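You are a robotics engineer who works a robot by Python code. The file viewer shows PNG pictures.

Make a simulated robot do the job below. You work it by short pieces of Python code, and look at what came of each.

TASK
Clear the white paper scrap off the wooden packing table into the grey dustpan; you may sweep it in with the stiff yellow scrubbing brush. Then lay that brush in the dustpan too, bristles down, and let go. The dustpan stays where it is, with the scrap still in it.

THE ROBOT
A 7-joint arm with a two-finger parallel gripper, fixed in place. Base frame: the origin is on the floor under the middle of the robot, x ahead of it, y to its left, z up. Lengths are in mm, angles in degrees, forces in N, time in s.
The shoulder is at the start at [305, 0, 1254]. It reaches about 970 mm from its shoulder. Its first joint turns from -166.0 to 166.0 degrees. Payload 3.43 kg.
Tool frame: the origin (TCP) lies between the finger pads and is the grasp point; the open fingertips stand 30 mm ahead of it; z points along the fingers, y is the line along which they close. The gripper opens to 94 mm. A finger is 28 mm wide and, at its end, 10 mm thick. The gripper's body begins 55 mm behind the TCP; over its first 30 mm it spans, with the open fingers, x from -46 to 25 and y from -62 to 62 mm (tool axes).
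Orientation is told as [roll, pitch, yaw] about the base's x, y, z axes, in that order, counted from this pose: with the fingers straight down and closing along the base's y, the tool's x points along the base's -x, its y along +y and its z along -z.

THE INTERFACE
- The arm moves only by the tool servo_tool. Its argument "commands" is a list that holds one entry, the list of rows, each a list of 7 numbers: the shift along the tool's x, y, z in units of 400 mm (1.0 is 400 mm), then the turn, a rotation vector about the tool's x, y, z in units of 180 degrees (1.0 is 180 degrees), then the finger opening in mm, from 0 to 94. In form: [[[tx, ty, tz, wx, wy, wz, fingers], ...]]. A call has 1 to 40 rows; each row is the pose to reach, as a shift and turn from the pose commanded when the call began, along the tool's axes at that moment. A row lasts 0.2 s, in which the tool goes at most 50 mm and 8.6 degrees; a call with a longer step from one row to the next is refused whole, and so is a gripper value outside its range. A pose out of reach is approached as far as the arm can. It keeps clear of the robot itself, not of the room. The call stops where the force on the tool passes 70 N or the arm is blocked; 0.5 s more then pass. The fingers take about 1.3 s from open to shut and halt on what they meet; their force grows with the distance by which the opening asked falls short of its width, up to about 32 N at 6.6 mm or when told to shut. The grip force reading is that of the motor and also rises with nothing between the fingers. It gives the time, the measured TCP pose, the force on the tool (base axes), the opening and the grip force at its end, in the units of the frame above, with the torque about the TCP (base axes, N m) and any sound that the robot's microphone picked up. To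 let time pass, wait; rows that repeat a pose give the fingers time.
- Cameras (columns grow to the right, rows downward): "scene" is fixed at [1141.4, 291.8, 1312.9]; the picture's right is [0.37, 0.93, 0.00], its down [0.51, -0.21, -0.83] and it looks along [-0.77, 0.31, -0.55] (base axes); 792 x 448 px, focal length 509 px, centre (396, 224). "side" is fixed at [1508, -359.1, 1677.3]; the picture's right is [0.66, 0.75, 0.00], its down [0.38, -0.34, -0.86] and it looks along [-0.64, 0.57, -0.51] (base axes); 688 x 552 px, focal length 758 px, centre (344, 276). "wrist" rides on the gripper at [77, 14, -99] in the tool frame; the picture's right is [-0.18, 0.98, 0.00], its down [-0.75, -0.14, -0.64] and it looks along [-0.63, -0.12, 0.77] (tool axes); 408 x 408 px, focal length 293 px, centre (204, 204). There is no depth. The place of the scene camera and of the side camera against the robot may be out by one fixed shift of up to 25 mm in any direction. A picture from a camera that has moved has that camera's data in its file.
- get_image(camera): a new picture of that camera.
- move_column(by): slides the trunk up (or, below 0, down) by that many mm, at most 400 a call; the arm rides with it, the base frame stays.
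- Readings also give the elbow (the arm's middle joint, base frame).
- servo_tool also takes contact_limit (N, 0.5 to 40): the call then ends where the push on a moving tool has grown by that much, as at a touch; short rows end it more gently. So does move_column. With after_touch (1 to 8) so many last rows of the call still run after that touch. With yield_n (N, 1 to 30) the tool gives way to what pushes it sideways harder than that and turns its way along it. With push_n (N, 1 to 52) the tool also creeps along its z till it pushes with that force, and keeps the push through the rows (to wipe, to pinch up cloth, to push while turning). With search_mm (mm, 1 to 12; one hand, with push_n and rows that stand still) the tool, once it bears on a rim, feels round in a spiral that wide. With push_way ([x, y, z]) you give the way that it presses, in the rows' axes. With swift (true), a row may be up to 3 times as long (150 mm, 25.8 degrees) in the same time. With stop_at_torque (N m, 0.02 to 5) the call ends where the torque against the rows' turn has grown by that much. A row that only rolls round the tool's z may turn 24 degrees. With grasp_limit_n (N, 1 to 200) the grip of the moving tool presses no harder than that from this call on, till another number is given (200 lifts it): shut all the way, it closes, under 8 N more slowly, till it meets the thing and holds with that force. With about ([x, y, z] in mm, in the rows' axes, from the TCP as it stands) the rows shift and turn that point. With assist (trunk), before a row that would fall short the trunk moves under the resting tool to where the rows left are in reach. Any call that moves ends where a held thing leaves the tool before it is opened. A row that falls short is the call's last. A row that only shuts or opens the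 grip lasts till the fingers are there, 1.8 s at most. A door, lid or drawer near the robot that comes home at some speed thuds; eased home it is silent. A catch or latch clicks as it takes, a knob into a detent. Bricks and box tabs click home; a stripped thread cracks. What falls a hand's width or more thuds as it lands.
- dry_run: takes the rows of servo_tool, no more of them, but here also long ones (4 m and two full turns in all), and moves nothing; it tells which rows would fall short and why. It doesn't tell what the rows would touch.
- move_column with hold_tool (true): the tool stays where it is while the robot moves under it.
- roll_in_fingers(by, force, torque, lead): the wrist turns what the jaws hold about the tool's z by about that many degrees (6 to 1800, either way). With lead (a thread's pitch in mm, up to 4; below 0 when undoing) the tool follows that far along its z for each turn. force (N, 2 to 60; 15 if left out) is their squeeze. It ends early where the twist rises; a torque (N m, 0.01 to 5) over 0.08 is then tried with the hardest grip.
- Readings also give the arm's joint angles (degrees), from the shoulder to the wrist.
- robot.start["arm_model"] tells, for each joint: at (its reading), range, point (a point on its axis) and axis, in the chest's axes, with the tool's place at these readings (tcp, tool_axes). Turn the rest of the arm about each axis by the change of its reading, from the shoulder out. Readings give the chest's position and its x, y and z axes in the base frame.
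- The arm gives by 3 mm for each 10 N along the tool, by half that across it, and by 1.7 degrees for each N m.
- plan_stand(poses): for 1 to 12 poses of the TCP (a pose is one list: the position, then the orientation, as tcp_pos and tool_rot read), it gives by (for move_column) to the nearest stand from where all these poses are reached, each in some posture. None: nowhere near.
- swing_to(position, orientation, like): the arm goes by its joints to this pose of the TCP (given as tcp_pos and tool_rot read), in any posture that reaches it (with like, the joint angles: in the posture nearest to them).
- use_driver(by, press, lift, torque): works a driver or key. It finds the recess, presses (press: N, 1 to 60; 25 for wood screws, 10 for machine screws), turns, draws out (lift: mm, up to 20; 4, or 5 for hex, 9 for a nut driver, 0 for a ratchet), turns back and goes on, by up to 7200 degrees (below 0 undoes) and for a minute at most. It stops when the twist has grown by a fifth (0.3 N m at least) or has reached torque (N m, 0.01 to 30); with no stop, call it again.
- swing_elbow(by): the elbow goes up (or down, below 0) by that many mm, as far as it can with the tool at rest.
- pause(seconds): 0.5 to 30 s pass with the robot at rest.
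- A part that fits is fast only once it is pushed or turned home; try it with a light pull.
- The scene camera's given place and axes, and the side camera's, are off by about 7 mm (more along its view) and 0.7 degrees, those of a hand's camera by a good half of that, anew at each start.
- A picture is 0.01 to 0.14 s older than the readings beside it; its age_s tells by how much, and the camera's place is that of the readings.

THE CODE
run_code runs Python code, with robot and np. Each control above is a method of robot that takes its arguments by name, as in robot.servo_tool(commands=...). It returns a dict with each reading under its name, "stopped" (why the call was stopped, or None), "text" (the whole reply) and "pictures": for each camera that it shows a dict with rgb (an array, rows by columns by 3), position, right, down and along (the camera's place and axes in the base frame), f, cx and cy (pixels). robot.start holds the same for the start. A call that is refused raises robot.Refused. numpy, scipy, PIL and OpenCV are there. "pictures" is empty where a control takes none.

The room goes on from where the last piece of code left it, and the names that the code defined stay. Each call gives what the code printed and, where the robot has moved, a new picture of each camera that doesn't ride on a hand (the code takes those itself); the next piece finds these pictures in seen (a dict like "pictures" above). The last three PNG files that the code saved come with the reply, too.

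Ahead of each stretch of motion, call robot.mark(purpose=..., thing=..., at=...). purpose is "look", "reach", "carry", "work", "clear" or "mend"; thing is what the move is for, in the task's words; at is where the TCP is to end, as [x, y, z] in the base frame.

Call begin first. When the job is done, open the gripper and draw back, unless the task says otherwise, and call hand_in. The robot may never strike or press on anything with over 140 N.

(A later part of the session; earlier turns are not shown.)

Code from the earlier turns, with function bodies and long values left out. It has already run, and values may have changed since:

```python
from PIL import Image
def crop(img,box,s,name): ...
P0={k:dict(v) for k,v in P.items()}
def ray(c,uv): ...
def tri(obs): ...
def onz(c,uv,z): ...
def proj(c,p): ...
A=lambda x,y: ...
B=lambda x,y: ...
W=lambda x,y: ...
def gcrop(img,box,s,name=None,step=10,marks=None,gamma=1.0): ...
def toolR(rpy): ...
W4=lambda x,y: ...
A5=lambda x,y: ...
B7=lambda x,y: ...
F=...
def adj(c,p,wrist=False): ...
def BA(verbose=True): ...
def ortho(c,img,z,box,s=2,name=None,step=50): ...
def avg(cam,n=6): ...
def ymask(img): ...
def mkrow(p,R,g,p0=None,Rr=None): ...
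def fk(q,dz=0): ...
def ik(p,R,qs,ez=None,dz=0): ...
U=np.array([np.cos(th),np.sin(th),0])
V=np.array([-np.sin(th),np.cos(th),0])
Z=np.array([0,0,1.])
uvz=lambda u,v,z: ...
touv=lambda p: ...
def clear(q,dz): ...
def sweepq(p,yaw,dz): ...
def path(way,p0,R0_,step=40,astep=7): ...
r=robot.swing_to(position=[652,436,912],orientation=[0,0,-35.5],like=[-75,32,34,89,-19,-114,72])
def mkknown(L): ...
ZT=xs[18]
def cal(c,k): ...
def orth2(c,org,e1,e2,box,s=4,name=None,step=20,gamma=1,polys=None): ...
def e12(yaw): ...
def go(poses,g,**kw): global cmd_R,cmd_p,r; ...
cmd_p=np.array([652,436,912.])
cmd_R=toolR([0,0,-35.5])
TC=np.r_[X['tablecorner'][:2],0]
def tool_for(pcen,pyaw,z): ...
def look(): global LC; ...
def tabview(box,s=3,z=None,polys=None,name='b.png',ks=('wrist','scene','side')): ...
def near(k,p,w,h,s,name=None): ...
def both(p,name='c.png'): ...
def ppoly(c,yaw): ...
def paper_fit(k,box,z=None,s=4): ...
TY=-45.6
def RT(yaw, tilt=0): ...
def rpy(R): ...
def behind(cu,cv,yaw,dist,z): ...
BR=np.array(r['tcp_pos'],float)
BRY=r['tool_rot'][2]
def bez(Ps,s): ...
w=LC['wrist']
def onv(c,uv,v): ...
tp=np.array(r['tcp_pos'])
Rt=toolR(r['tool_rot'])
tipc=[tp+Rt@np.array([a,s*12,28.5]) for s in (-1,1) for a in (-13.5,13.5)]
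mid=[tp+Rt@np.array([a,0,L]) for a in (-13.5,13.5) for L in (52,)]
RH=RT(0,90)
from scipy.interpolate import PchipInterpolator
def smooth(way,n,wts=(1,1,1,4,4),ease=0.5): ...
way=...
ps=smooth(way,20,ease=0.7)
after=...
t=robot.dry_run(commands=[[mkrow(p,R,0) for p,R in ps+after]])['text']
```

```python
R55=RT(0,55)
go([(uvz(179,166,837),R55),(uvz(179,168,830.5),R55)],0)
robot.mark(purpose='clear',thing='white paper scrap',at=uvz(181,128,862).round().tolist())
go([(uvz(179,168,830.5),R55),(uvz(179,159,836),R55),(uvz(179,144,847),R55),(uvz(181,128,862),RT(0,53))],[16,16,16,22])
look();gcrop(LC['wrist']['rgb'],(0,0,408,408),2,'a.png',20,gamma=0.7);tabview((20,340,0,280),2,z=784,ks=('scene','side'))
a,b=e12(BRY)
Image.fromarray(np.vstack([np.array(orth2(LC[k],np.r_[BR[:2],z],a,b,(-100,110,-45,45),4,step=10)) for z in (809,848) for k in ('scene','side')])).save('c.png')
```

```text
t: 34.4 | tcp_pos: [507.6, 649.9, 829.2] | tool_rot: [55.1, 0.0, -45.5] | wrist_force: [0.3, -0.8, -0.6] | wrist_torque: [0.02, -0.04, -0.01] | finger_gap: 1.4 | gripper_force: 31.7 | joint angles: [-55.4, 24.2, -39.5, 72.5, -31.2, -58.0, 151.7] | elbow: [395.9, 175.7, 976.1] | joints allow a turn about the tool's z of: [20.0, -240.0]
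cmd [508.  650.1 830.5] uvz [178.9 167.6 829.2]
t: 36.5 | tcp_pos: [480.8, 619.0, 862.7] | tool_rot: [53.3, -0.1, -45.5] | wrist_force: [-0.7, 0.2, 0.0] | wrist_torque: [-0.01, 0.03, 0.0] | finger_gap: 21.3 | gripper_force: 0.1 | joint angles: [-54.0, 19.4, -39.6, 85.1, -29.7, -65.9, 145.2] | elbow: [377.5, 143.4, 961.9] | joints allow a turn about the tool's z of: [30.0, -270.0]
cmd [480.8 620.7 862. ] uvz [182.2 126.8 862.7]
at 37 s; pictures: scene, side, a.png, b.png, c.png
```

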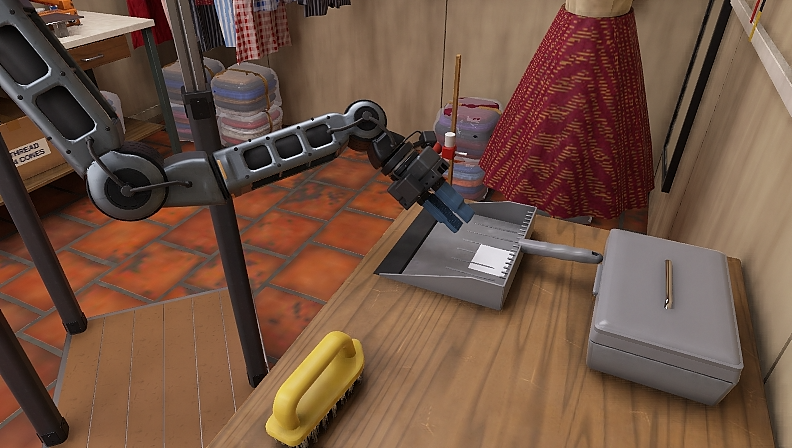

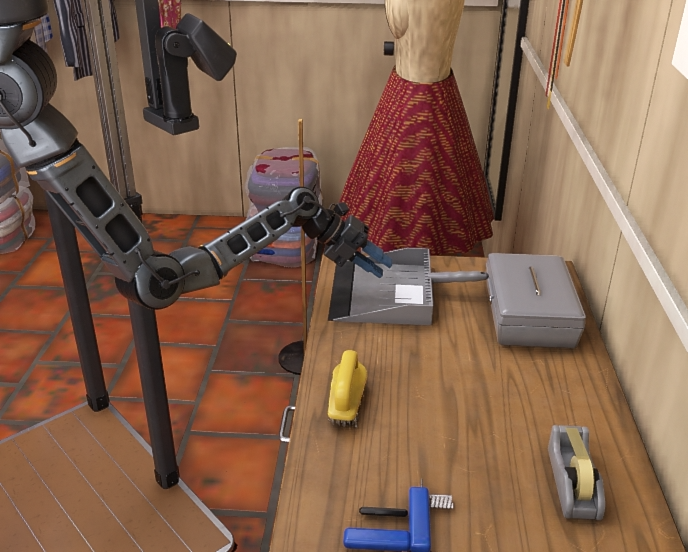

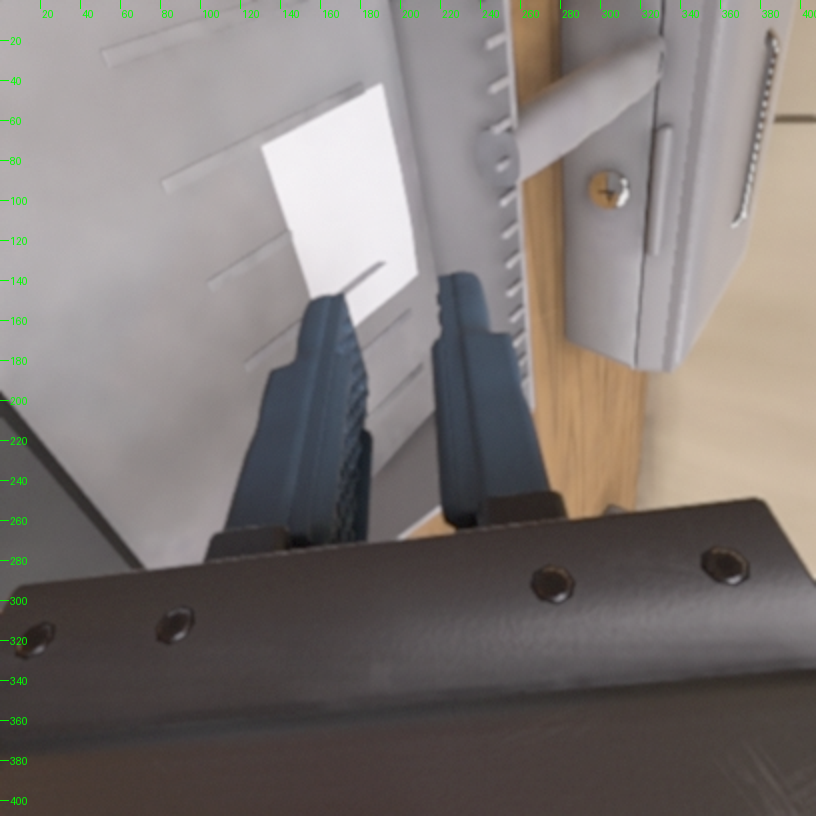

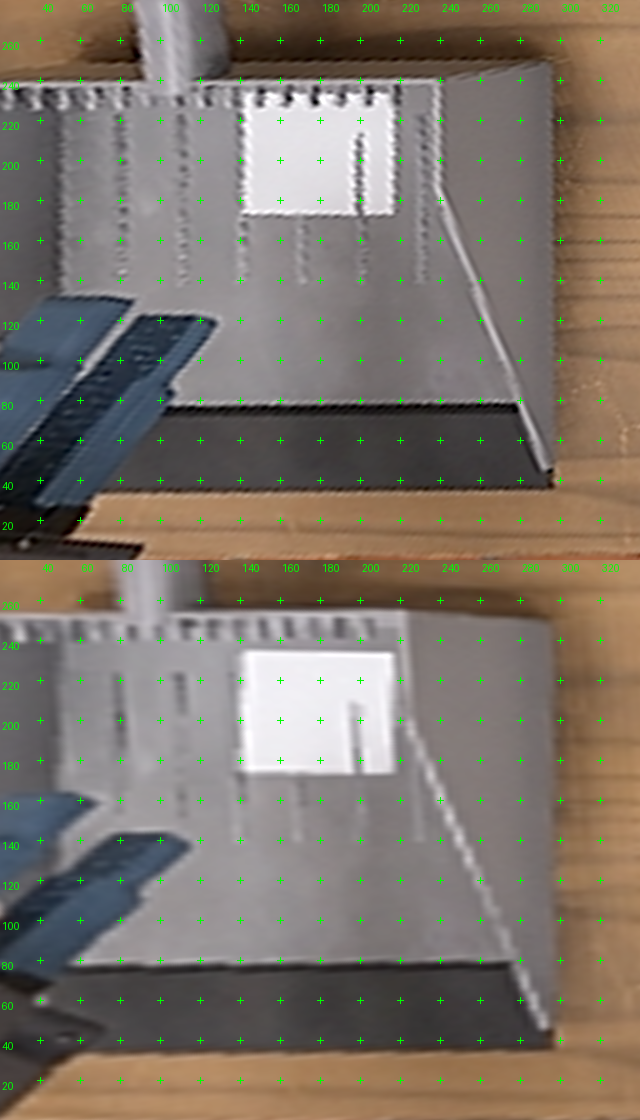

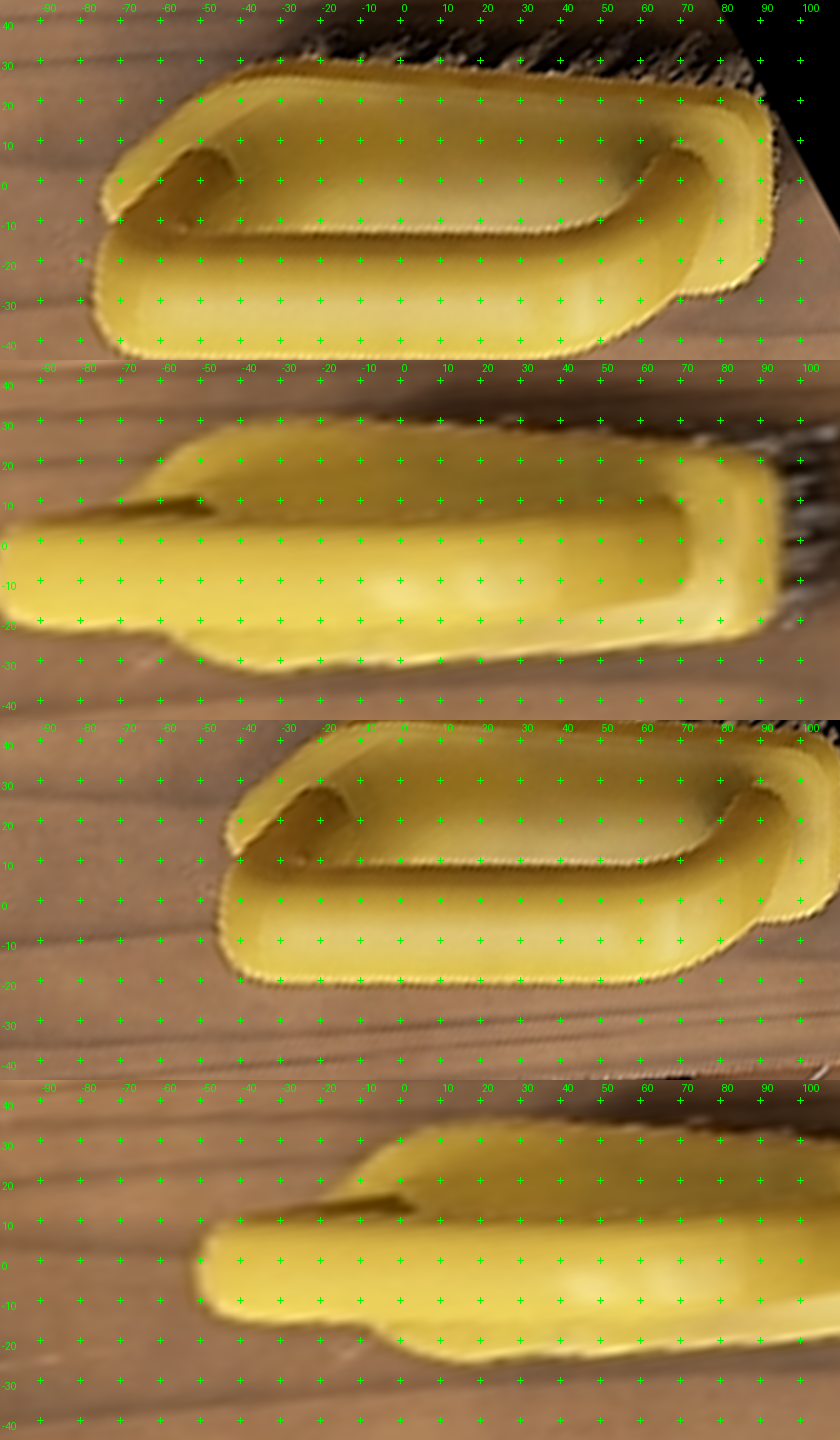

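```python
G2=BR+12*a-0.5*b;G2[2]=848;gu,gv,_=touv(G2);gy=BRY-TY
way=[(181,128,862,0,53),(215,116,888,0,44),(330,104,915,-1.5,24),(460,96,920,-3,7),(530,gv+0.5,910,gy,0.5),(gu,gv,893,gy,0)]
ps=smooth(way,16,ease=0.6)
after=[(G2,RT(gy)),(uvz(gu,gv,880),RT(gy)),(uvz(380,112,900),RT(-2)),(uvz(180,131,895),RT(0)),(uvz(175,131,850),RT(0)),(uvz(175,131,910),RT(0)),(uvz(190,105,960),RT(0))]
t=robot.dry_run(commands=[[mkrow(p,R,0) for p,R in ps+after]])['text'];print(t)
if t.startswith('every'):
    robot.mark(purpose='reach',thing='yellow scrubbing brush',at=G2.round().tolist())
    go(ps,[32,42]+[52]*14)
    look();gcrop(LC['wrist']['rgb'],(0,0,408,408),2,'a.png',20)
    Image.fromarray(np.vstack([np.array(orth2(LC['wrist'],np.r_[G2[:2],z],a,b,(-90,100,-45,45),5,step=10)) for z in (850,809)])).save('b.png')
```

```text
every row is in reach
t: 40.3 | tcp_pos: [711.3, 333.6, 895.1] | tool_rot: [0.2, -0.1, -49.1] | wrist_force: [0.8, -0.8, 0.0] | wrist_torque: [0.05, -0.02, 0.03] | finger_gap: 51.3 | gripper_force: 0.0 | joint angles: [-4.6, 29.3, -48.9, 95.0, 23.5, -113.2, 108.7] | elbow: [520.8, 48.1, 994.1] | joints allow a turn about the tool's z of: [70.0, -310.0]
cmd [709.9 335.5 893. ] uvz [547.4  91.8 895.1]
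at 40 s; pictures: scene, side, a.png, b.png
```

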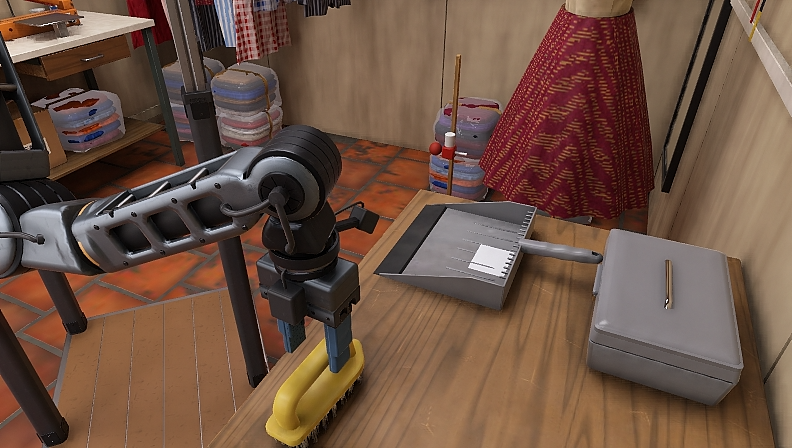

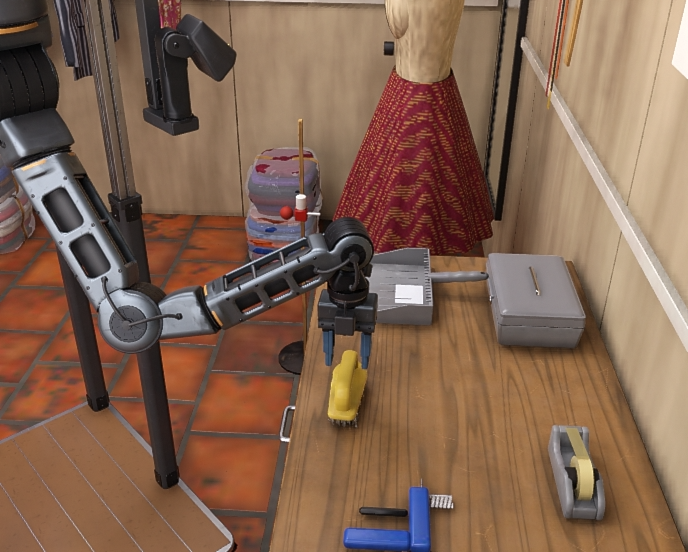

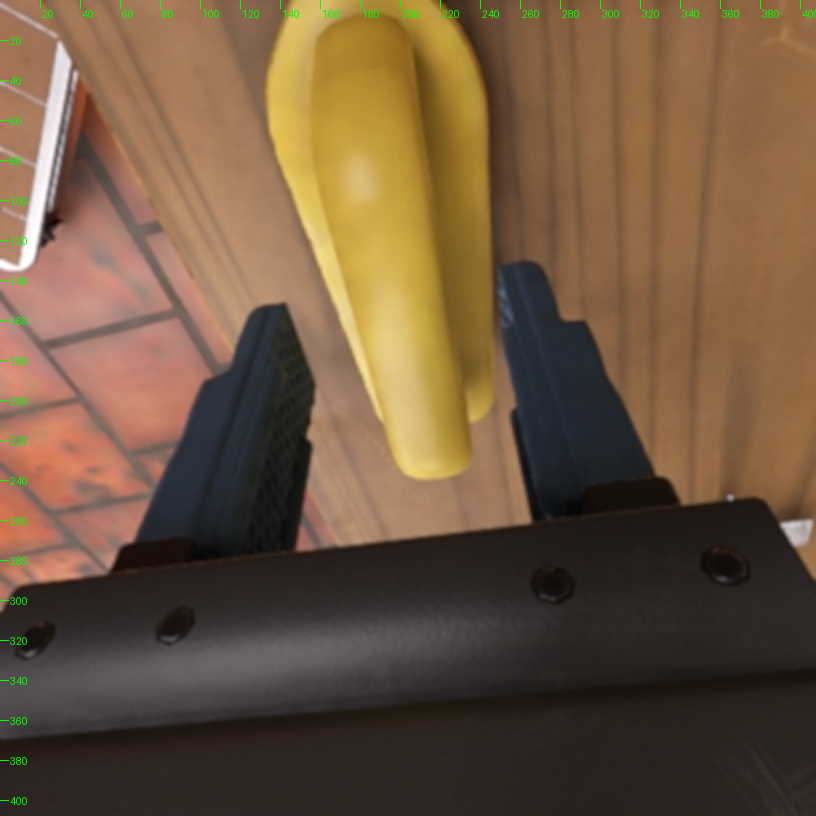

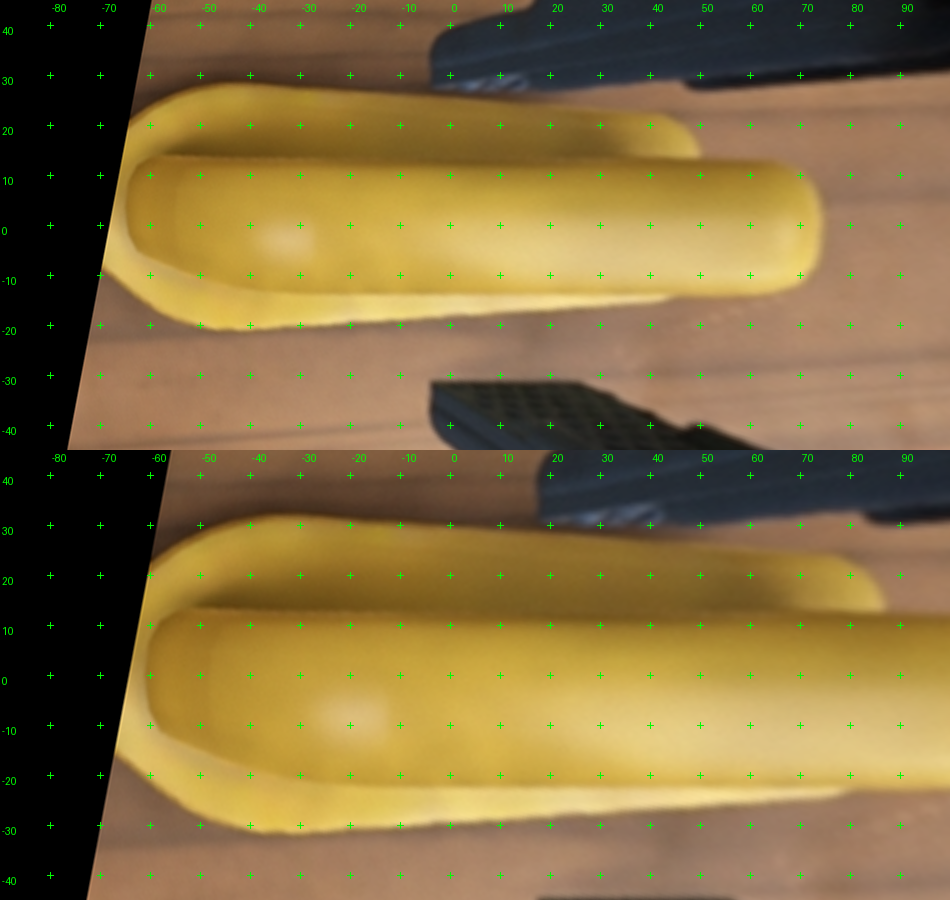

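```python
Rg=RT(gy)
go([(uvz(gu,gv,z),Rg) for z in (882,866,854,848,848,848)],[50,46,42,42,0,0])
zg=r['tcp_pos'][2]
way=[(gu,gv,848,gy,0),(gu-4,gv,868,gy,0),(500,98,890,-3,0),(400,110,901,-2,0),(280,123,902,-0.5,0),(196,130,898,0.5,0),(176,131,880,0.5,0),(174,131,858,0.5,0)]
ps=smooth(way,16,ease=0.7)
t=robot.dry_run(commands=[[mkrow(p,R,0) for p,R in ps+[(uvz(174,131,849),RT(0.5)),(uvz(174,131,905),RT(0.5)),(uvz(185,110,950),RT(0.5))]]])['text'];print(t)
if t.startswith('every') and 27<r['finger_gap']<33:
    robot.mark(purpose='carry',thing='yellow scrubbing brush into the grey dustpan',at=uvz(174,131,850).round().tolist())
    go(ps,0)
look();gcrop(LC['wrist']['rgb'],(0,0,408,408),2,'a.png',20);both(uvz(180,140,ZT+30));tabview((20,340,0,280),2,z=784,ks=('wrist','scene'))
```

```text
t: 42.5 | tcp_pos: [710.7, 334.6, 849.6] | tool_rot: [-0.2, -0.2, -49.4] | wrist_force: [0.4, -0.2, 1.8] | mean force: [-0.56, -0.04, 0.84] | wrist_torque: [-0.03, 0.05, 0.01] | finger_gap: 30.0 | gripper_force: 32.6 | joint angles: [-4.5, 27.0, -49.5, 90.2, 21.2, -107.5, 106.6] | elbow: [507.4, 44.2, 984.6] | joints allow a turn about the tool's z of: [70.0, -310.0]
cmd [709.9 335.5 848. ] uvz [546.3  92.1 849.6]
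every row is in reach
t: 46.1 | tcp_pos: [477.1, 627.4, 858.5] | tool_rot: [-0.3, 0.1, -45.3] | wrist_force: [0.5, -0.4, -1.1] | wrist_torque: [0.01, 0.0, -0.01] | finger_gap: 30.0 | gripper_force: 32.0 | joint angles: [-54.3, 46.2, -44.5, 58.0, 30.7, -94.0, 136.1] | elbow: [463.1, 268.6, 1074.7] | joints allow a turn about the tool's z of: [40.0, -130.0]
cmd [478.  627.8 858. ] uvz [173.6 130.  858.5]
at 46 s; pictures: scene, side, a.png, c.png, b.png
```

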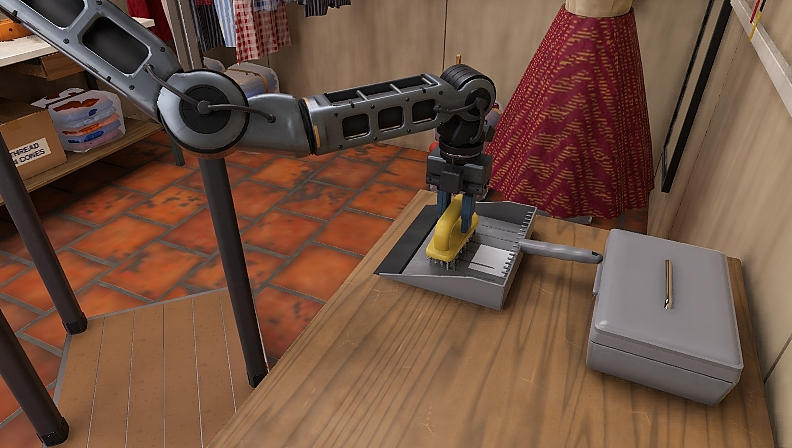

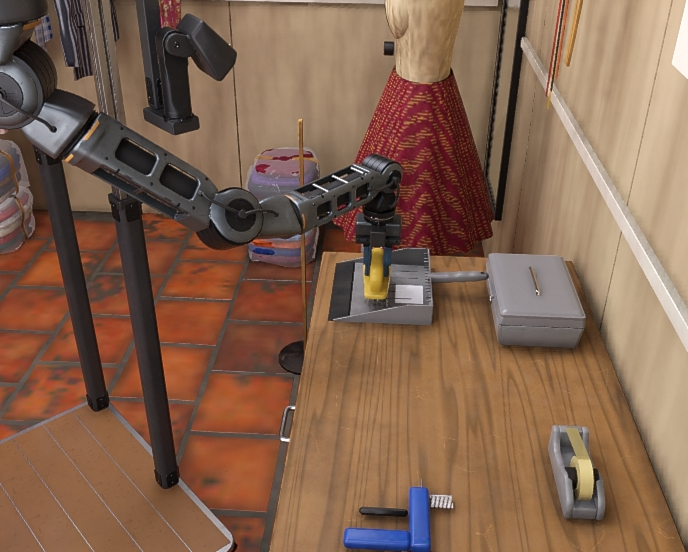

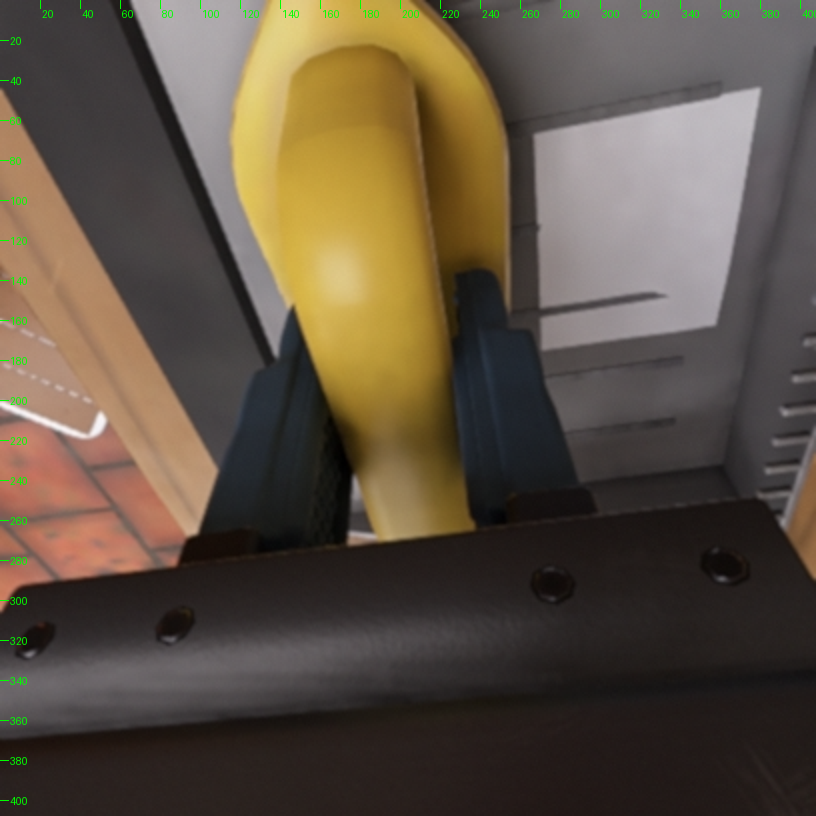

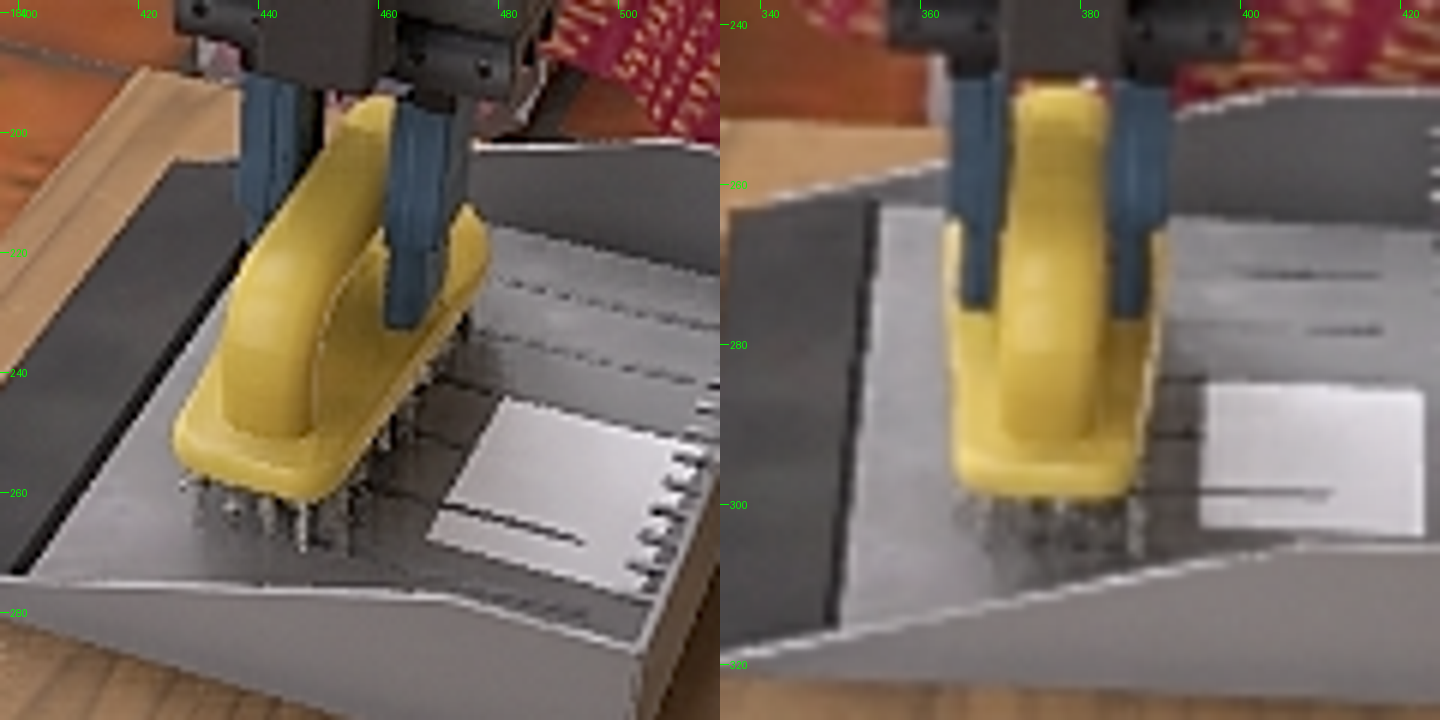

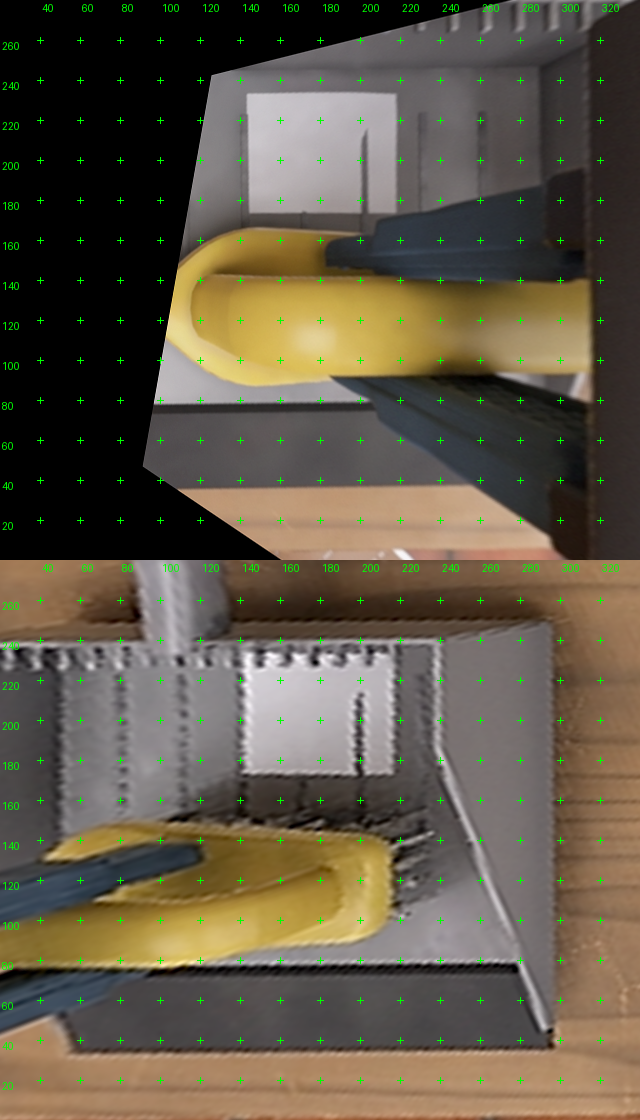

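```python
Rf=RT(0.5)
go([(uvz(174,133.5,z),Rf) for z in (854.5,852,850.3)],0,contact_limit=3)
```

```text
t: 47.3
tcp_pos: [480.1, 630.7, 854.0]
tool_rot: [-0.2, 0.1, -45.3]
wrist_force: [0.5, 0.2, -1.6]
wrist_torque: [0.01, 0.01, 0.0]
finger_gap: 30.0
gripper_force: 32.3
joint angles: [-54.7, 46.5, -44.3, 56.6, 30.7, -93.1, 135.7]
elbow: [462.3, 270.5, 1075.6]
joints allow a turn about the tool's z of: [40.0, -140.0]
trunk travel left (down, up): [-447.0, 43.0]
chest position: [306.9, 1.1, 1331.7]
chest axes: [[1.0, 0.0, -0.0013], [0.0, 1.0, -0.0013], [0.0013, 0.0013, 1.0]]
stopped in row 3: the force on the tool changed by as much as was asked; the commanded pose now lies on the row's line, as far along as the tool got
cmd [480.1 630.7 854. ] uvz [173.4 134.5 854. ]
at 47 s; pictures: scene, side
```

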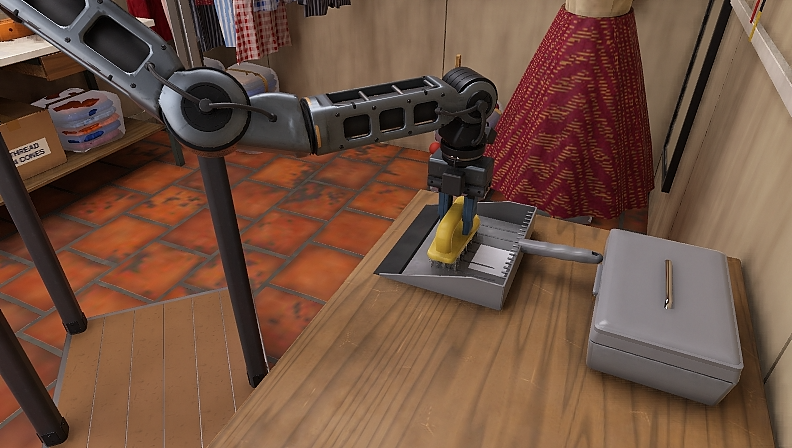

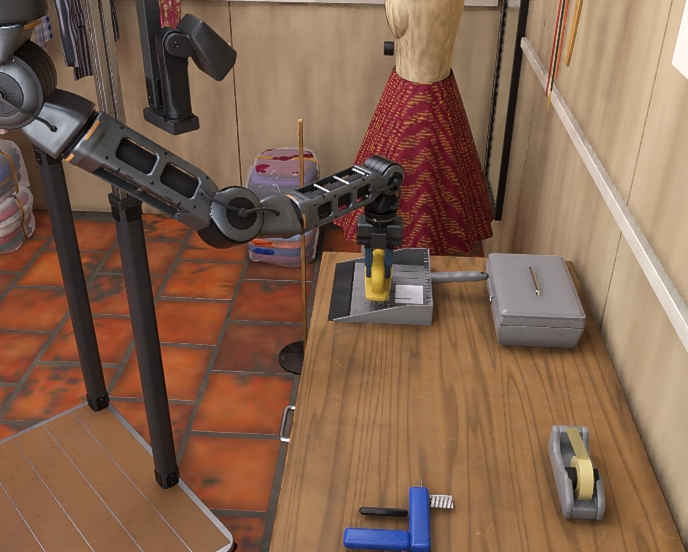

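```python
u0,v0,z0=touv(cmd_p);Rc=cmd_R.copy()
ps=[(uvz(u0,v0,z0-1.2),Rc)]*2+[(uvz(u0,v0,z),Rc) for z in (862,882,906)]+[(uvz(u0+3,v0-6,934),Rc),(uvz(u0+7,v0-16,960),Rc),(uvz(u0+10,v0-25,980),Rc),(uvz(u0+11,v0-28,988),Rc)]
gs=[0,50,56,68,80,92,94,94,94]
t=robot.dry_run(commands=[[mkrow(p,R,g) for (p,R),g in zip(ps,gs)]])['text'];print(t)
if t.startswith('every'):
    robot.mark(purpose='clear',thing='yellow scrubbing brush',at=ps[-1][0].round().tolist())
    go(ps,gs)
    look();gcrop(LC['wrist']['rgb'],(0,0,408,408),2,'a.png',20)
    gcrop(LC['scene']['rgb'],(350,170,630,330),4,'b.png',20,marks=[F[n][1]['scene'] for n in ('lip_far','lip_near','back_near_top','back_far_top','hole')])
    d=np.abs(LC['side']['rgb'].astype(int)-P0['side']['rgb']).max(-1)
    Image.fromarray(np.clip(d*4,0,255).astype(np.uint8)).save('c.png')
```

```text
every row is in reach
t: 49.9 | tcp_pos: [466.3, 602.2, 988.2] | tool_rot: [0.1, 0.0, -45.3] | wrist_force: [0.2, 0.5, -0.5] | wrist_torque: [0.02, 0.0, 0.01] | finger_gap: 93.5 | gripper_force: 0.1 | joint angles: [-50.4, 47.3, -42.6, 79.2, 32.8, -113.7, 142.2] | elbow: [483.2, 259.4, 1081.8] | joints allow a turn about the tool's z of: [30.0, -110.0]
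cmd [467.8 603.3 988. ] uvz [184.1 104.7 988.2]
at 50 s; pictures: scene, side, a.png, b.png, c.png
```

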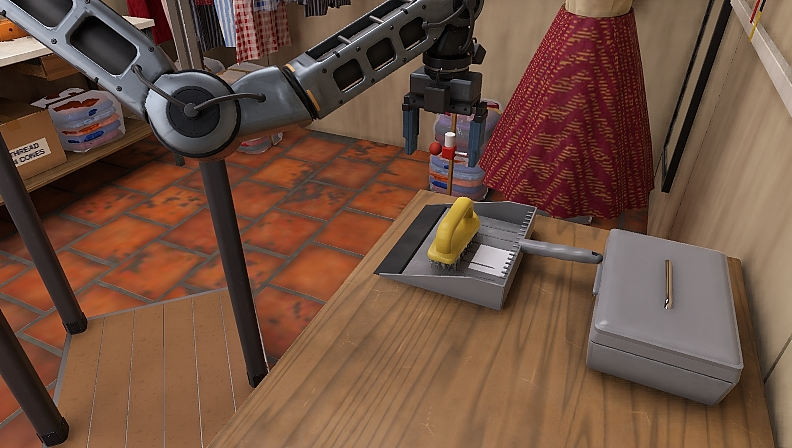

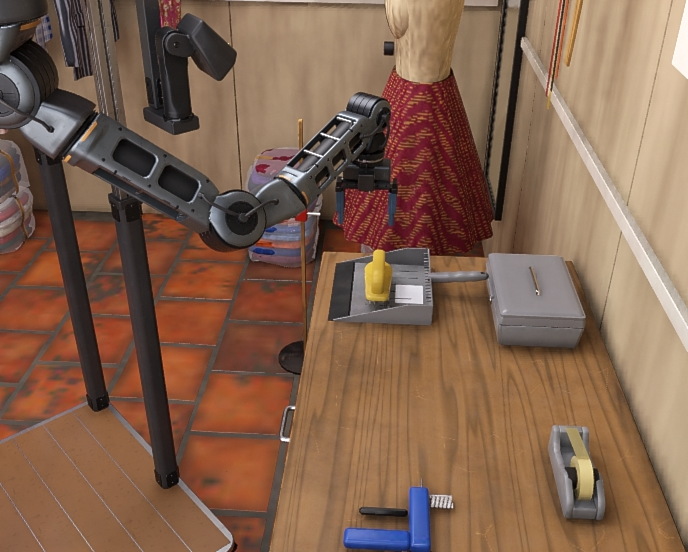

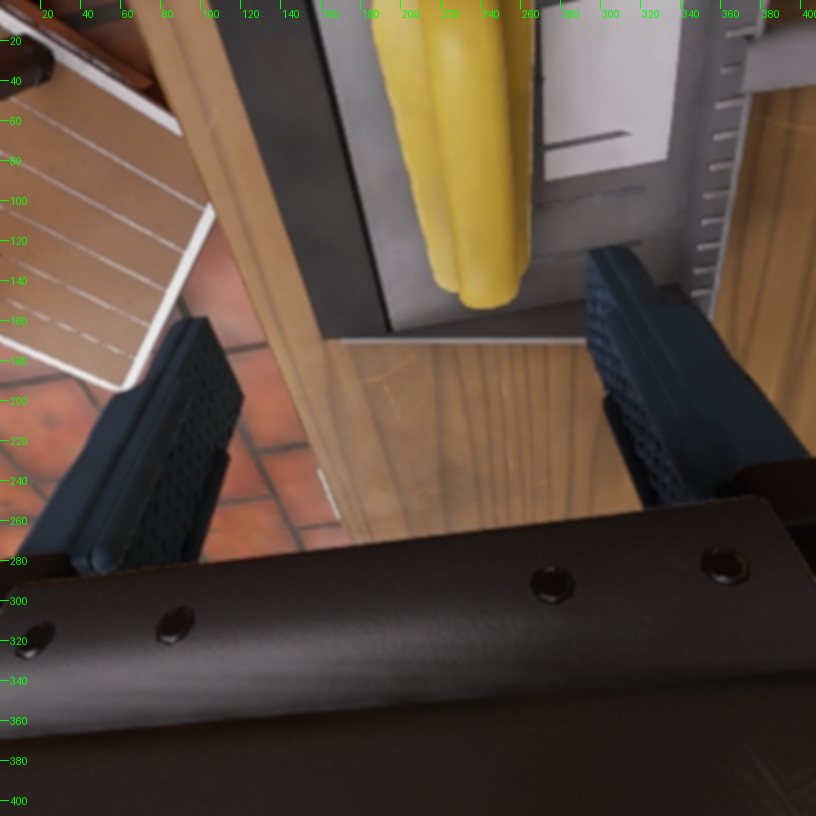

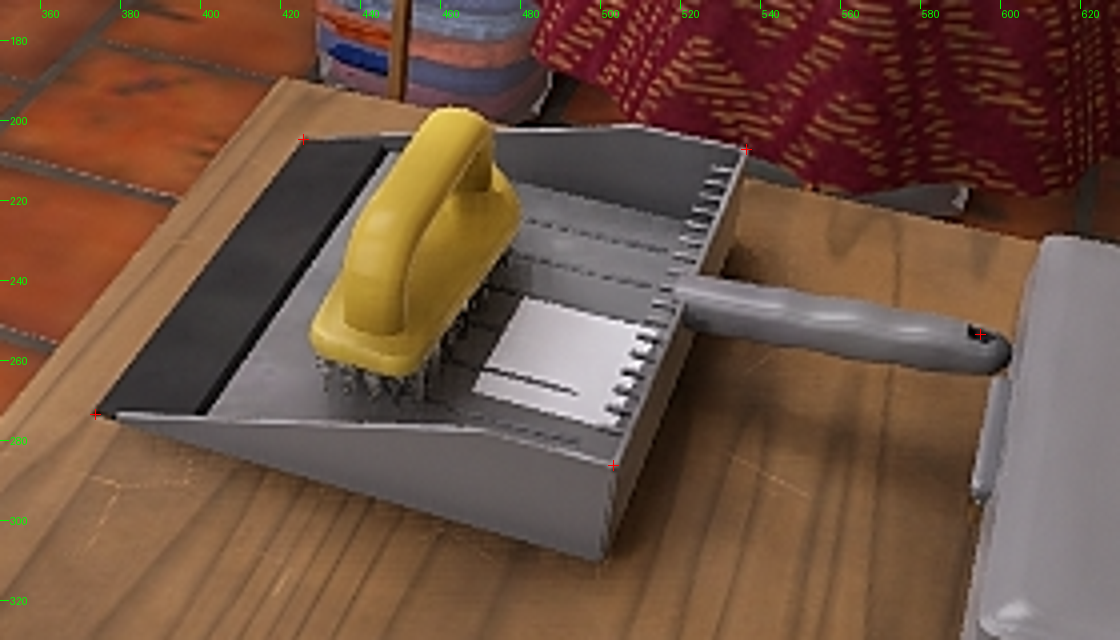

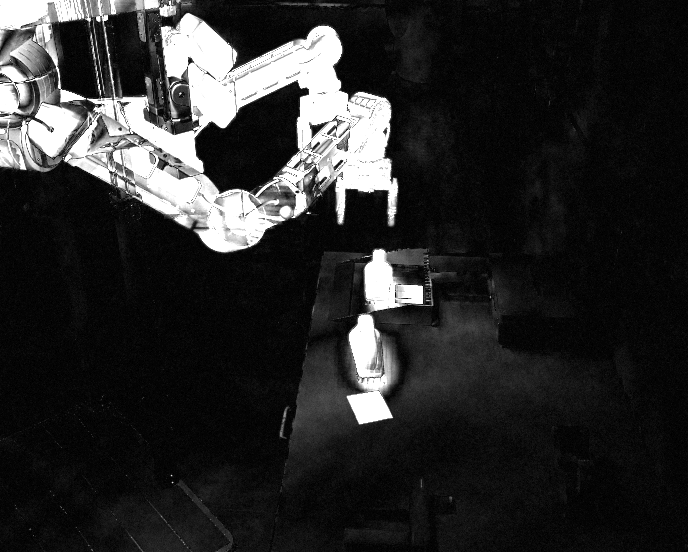

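Request:
hand_in()

```text
Handed in.
```

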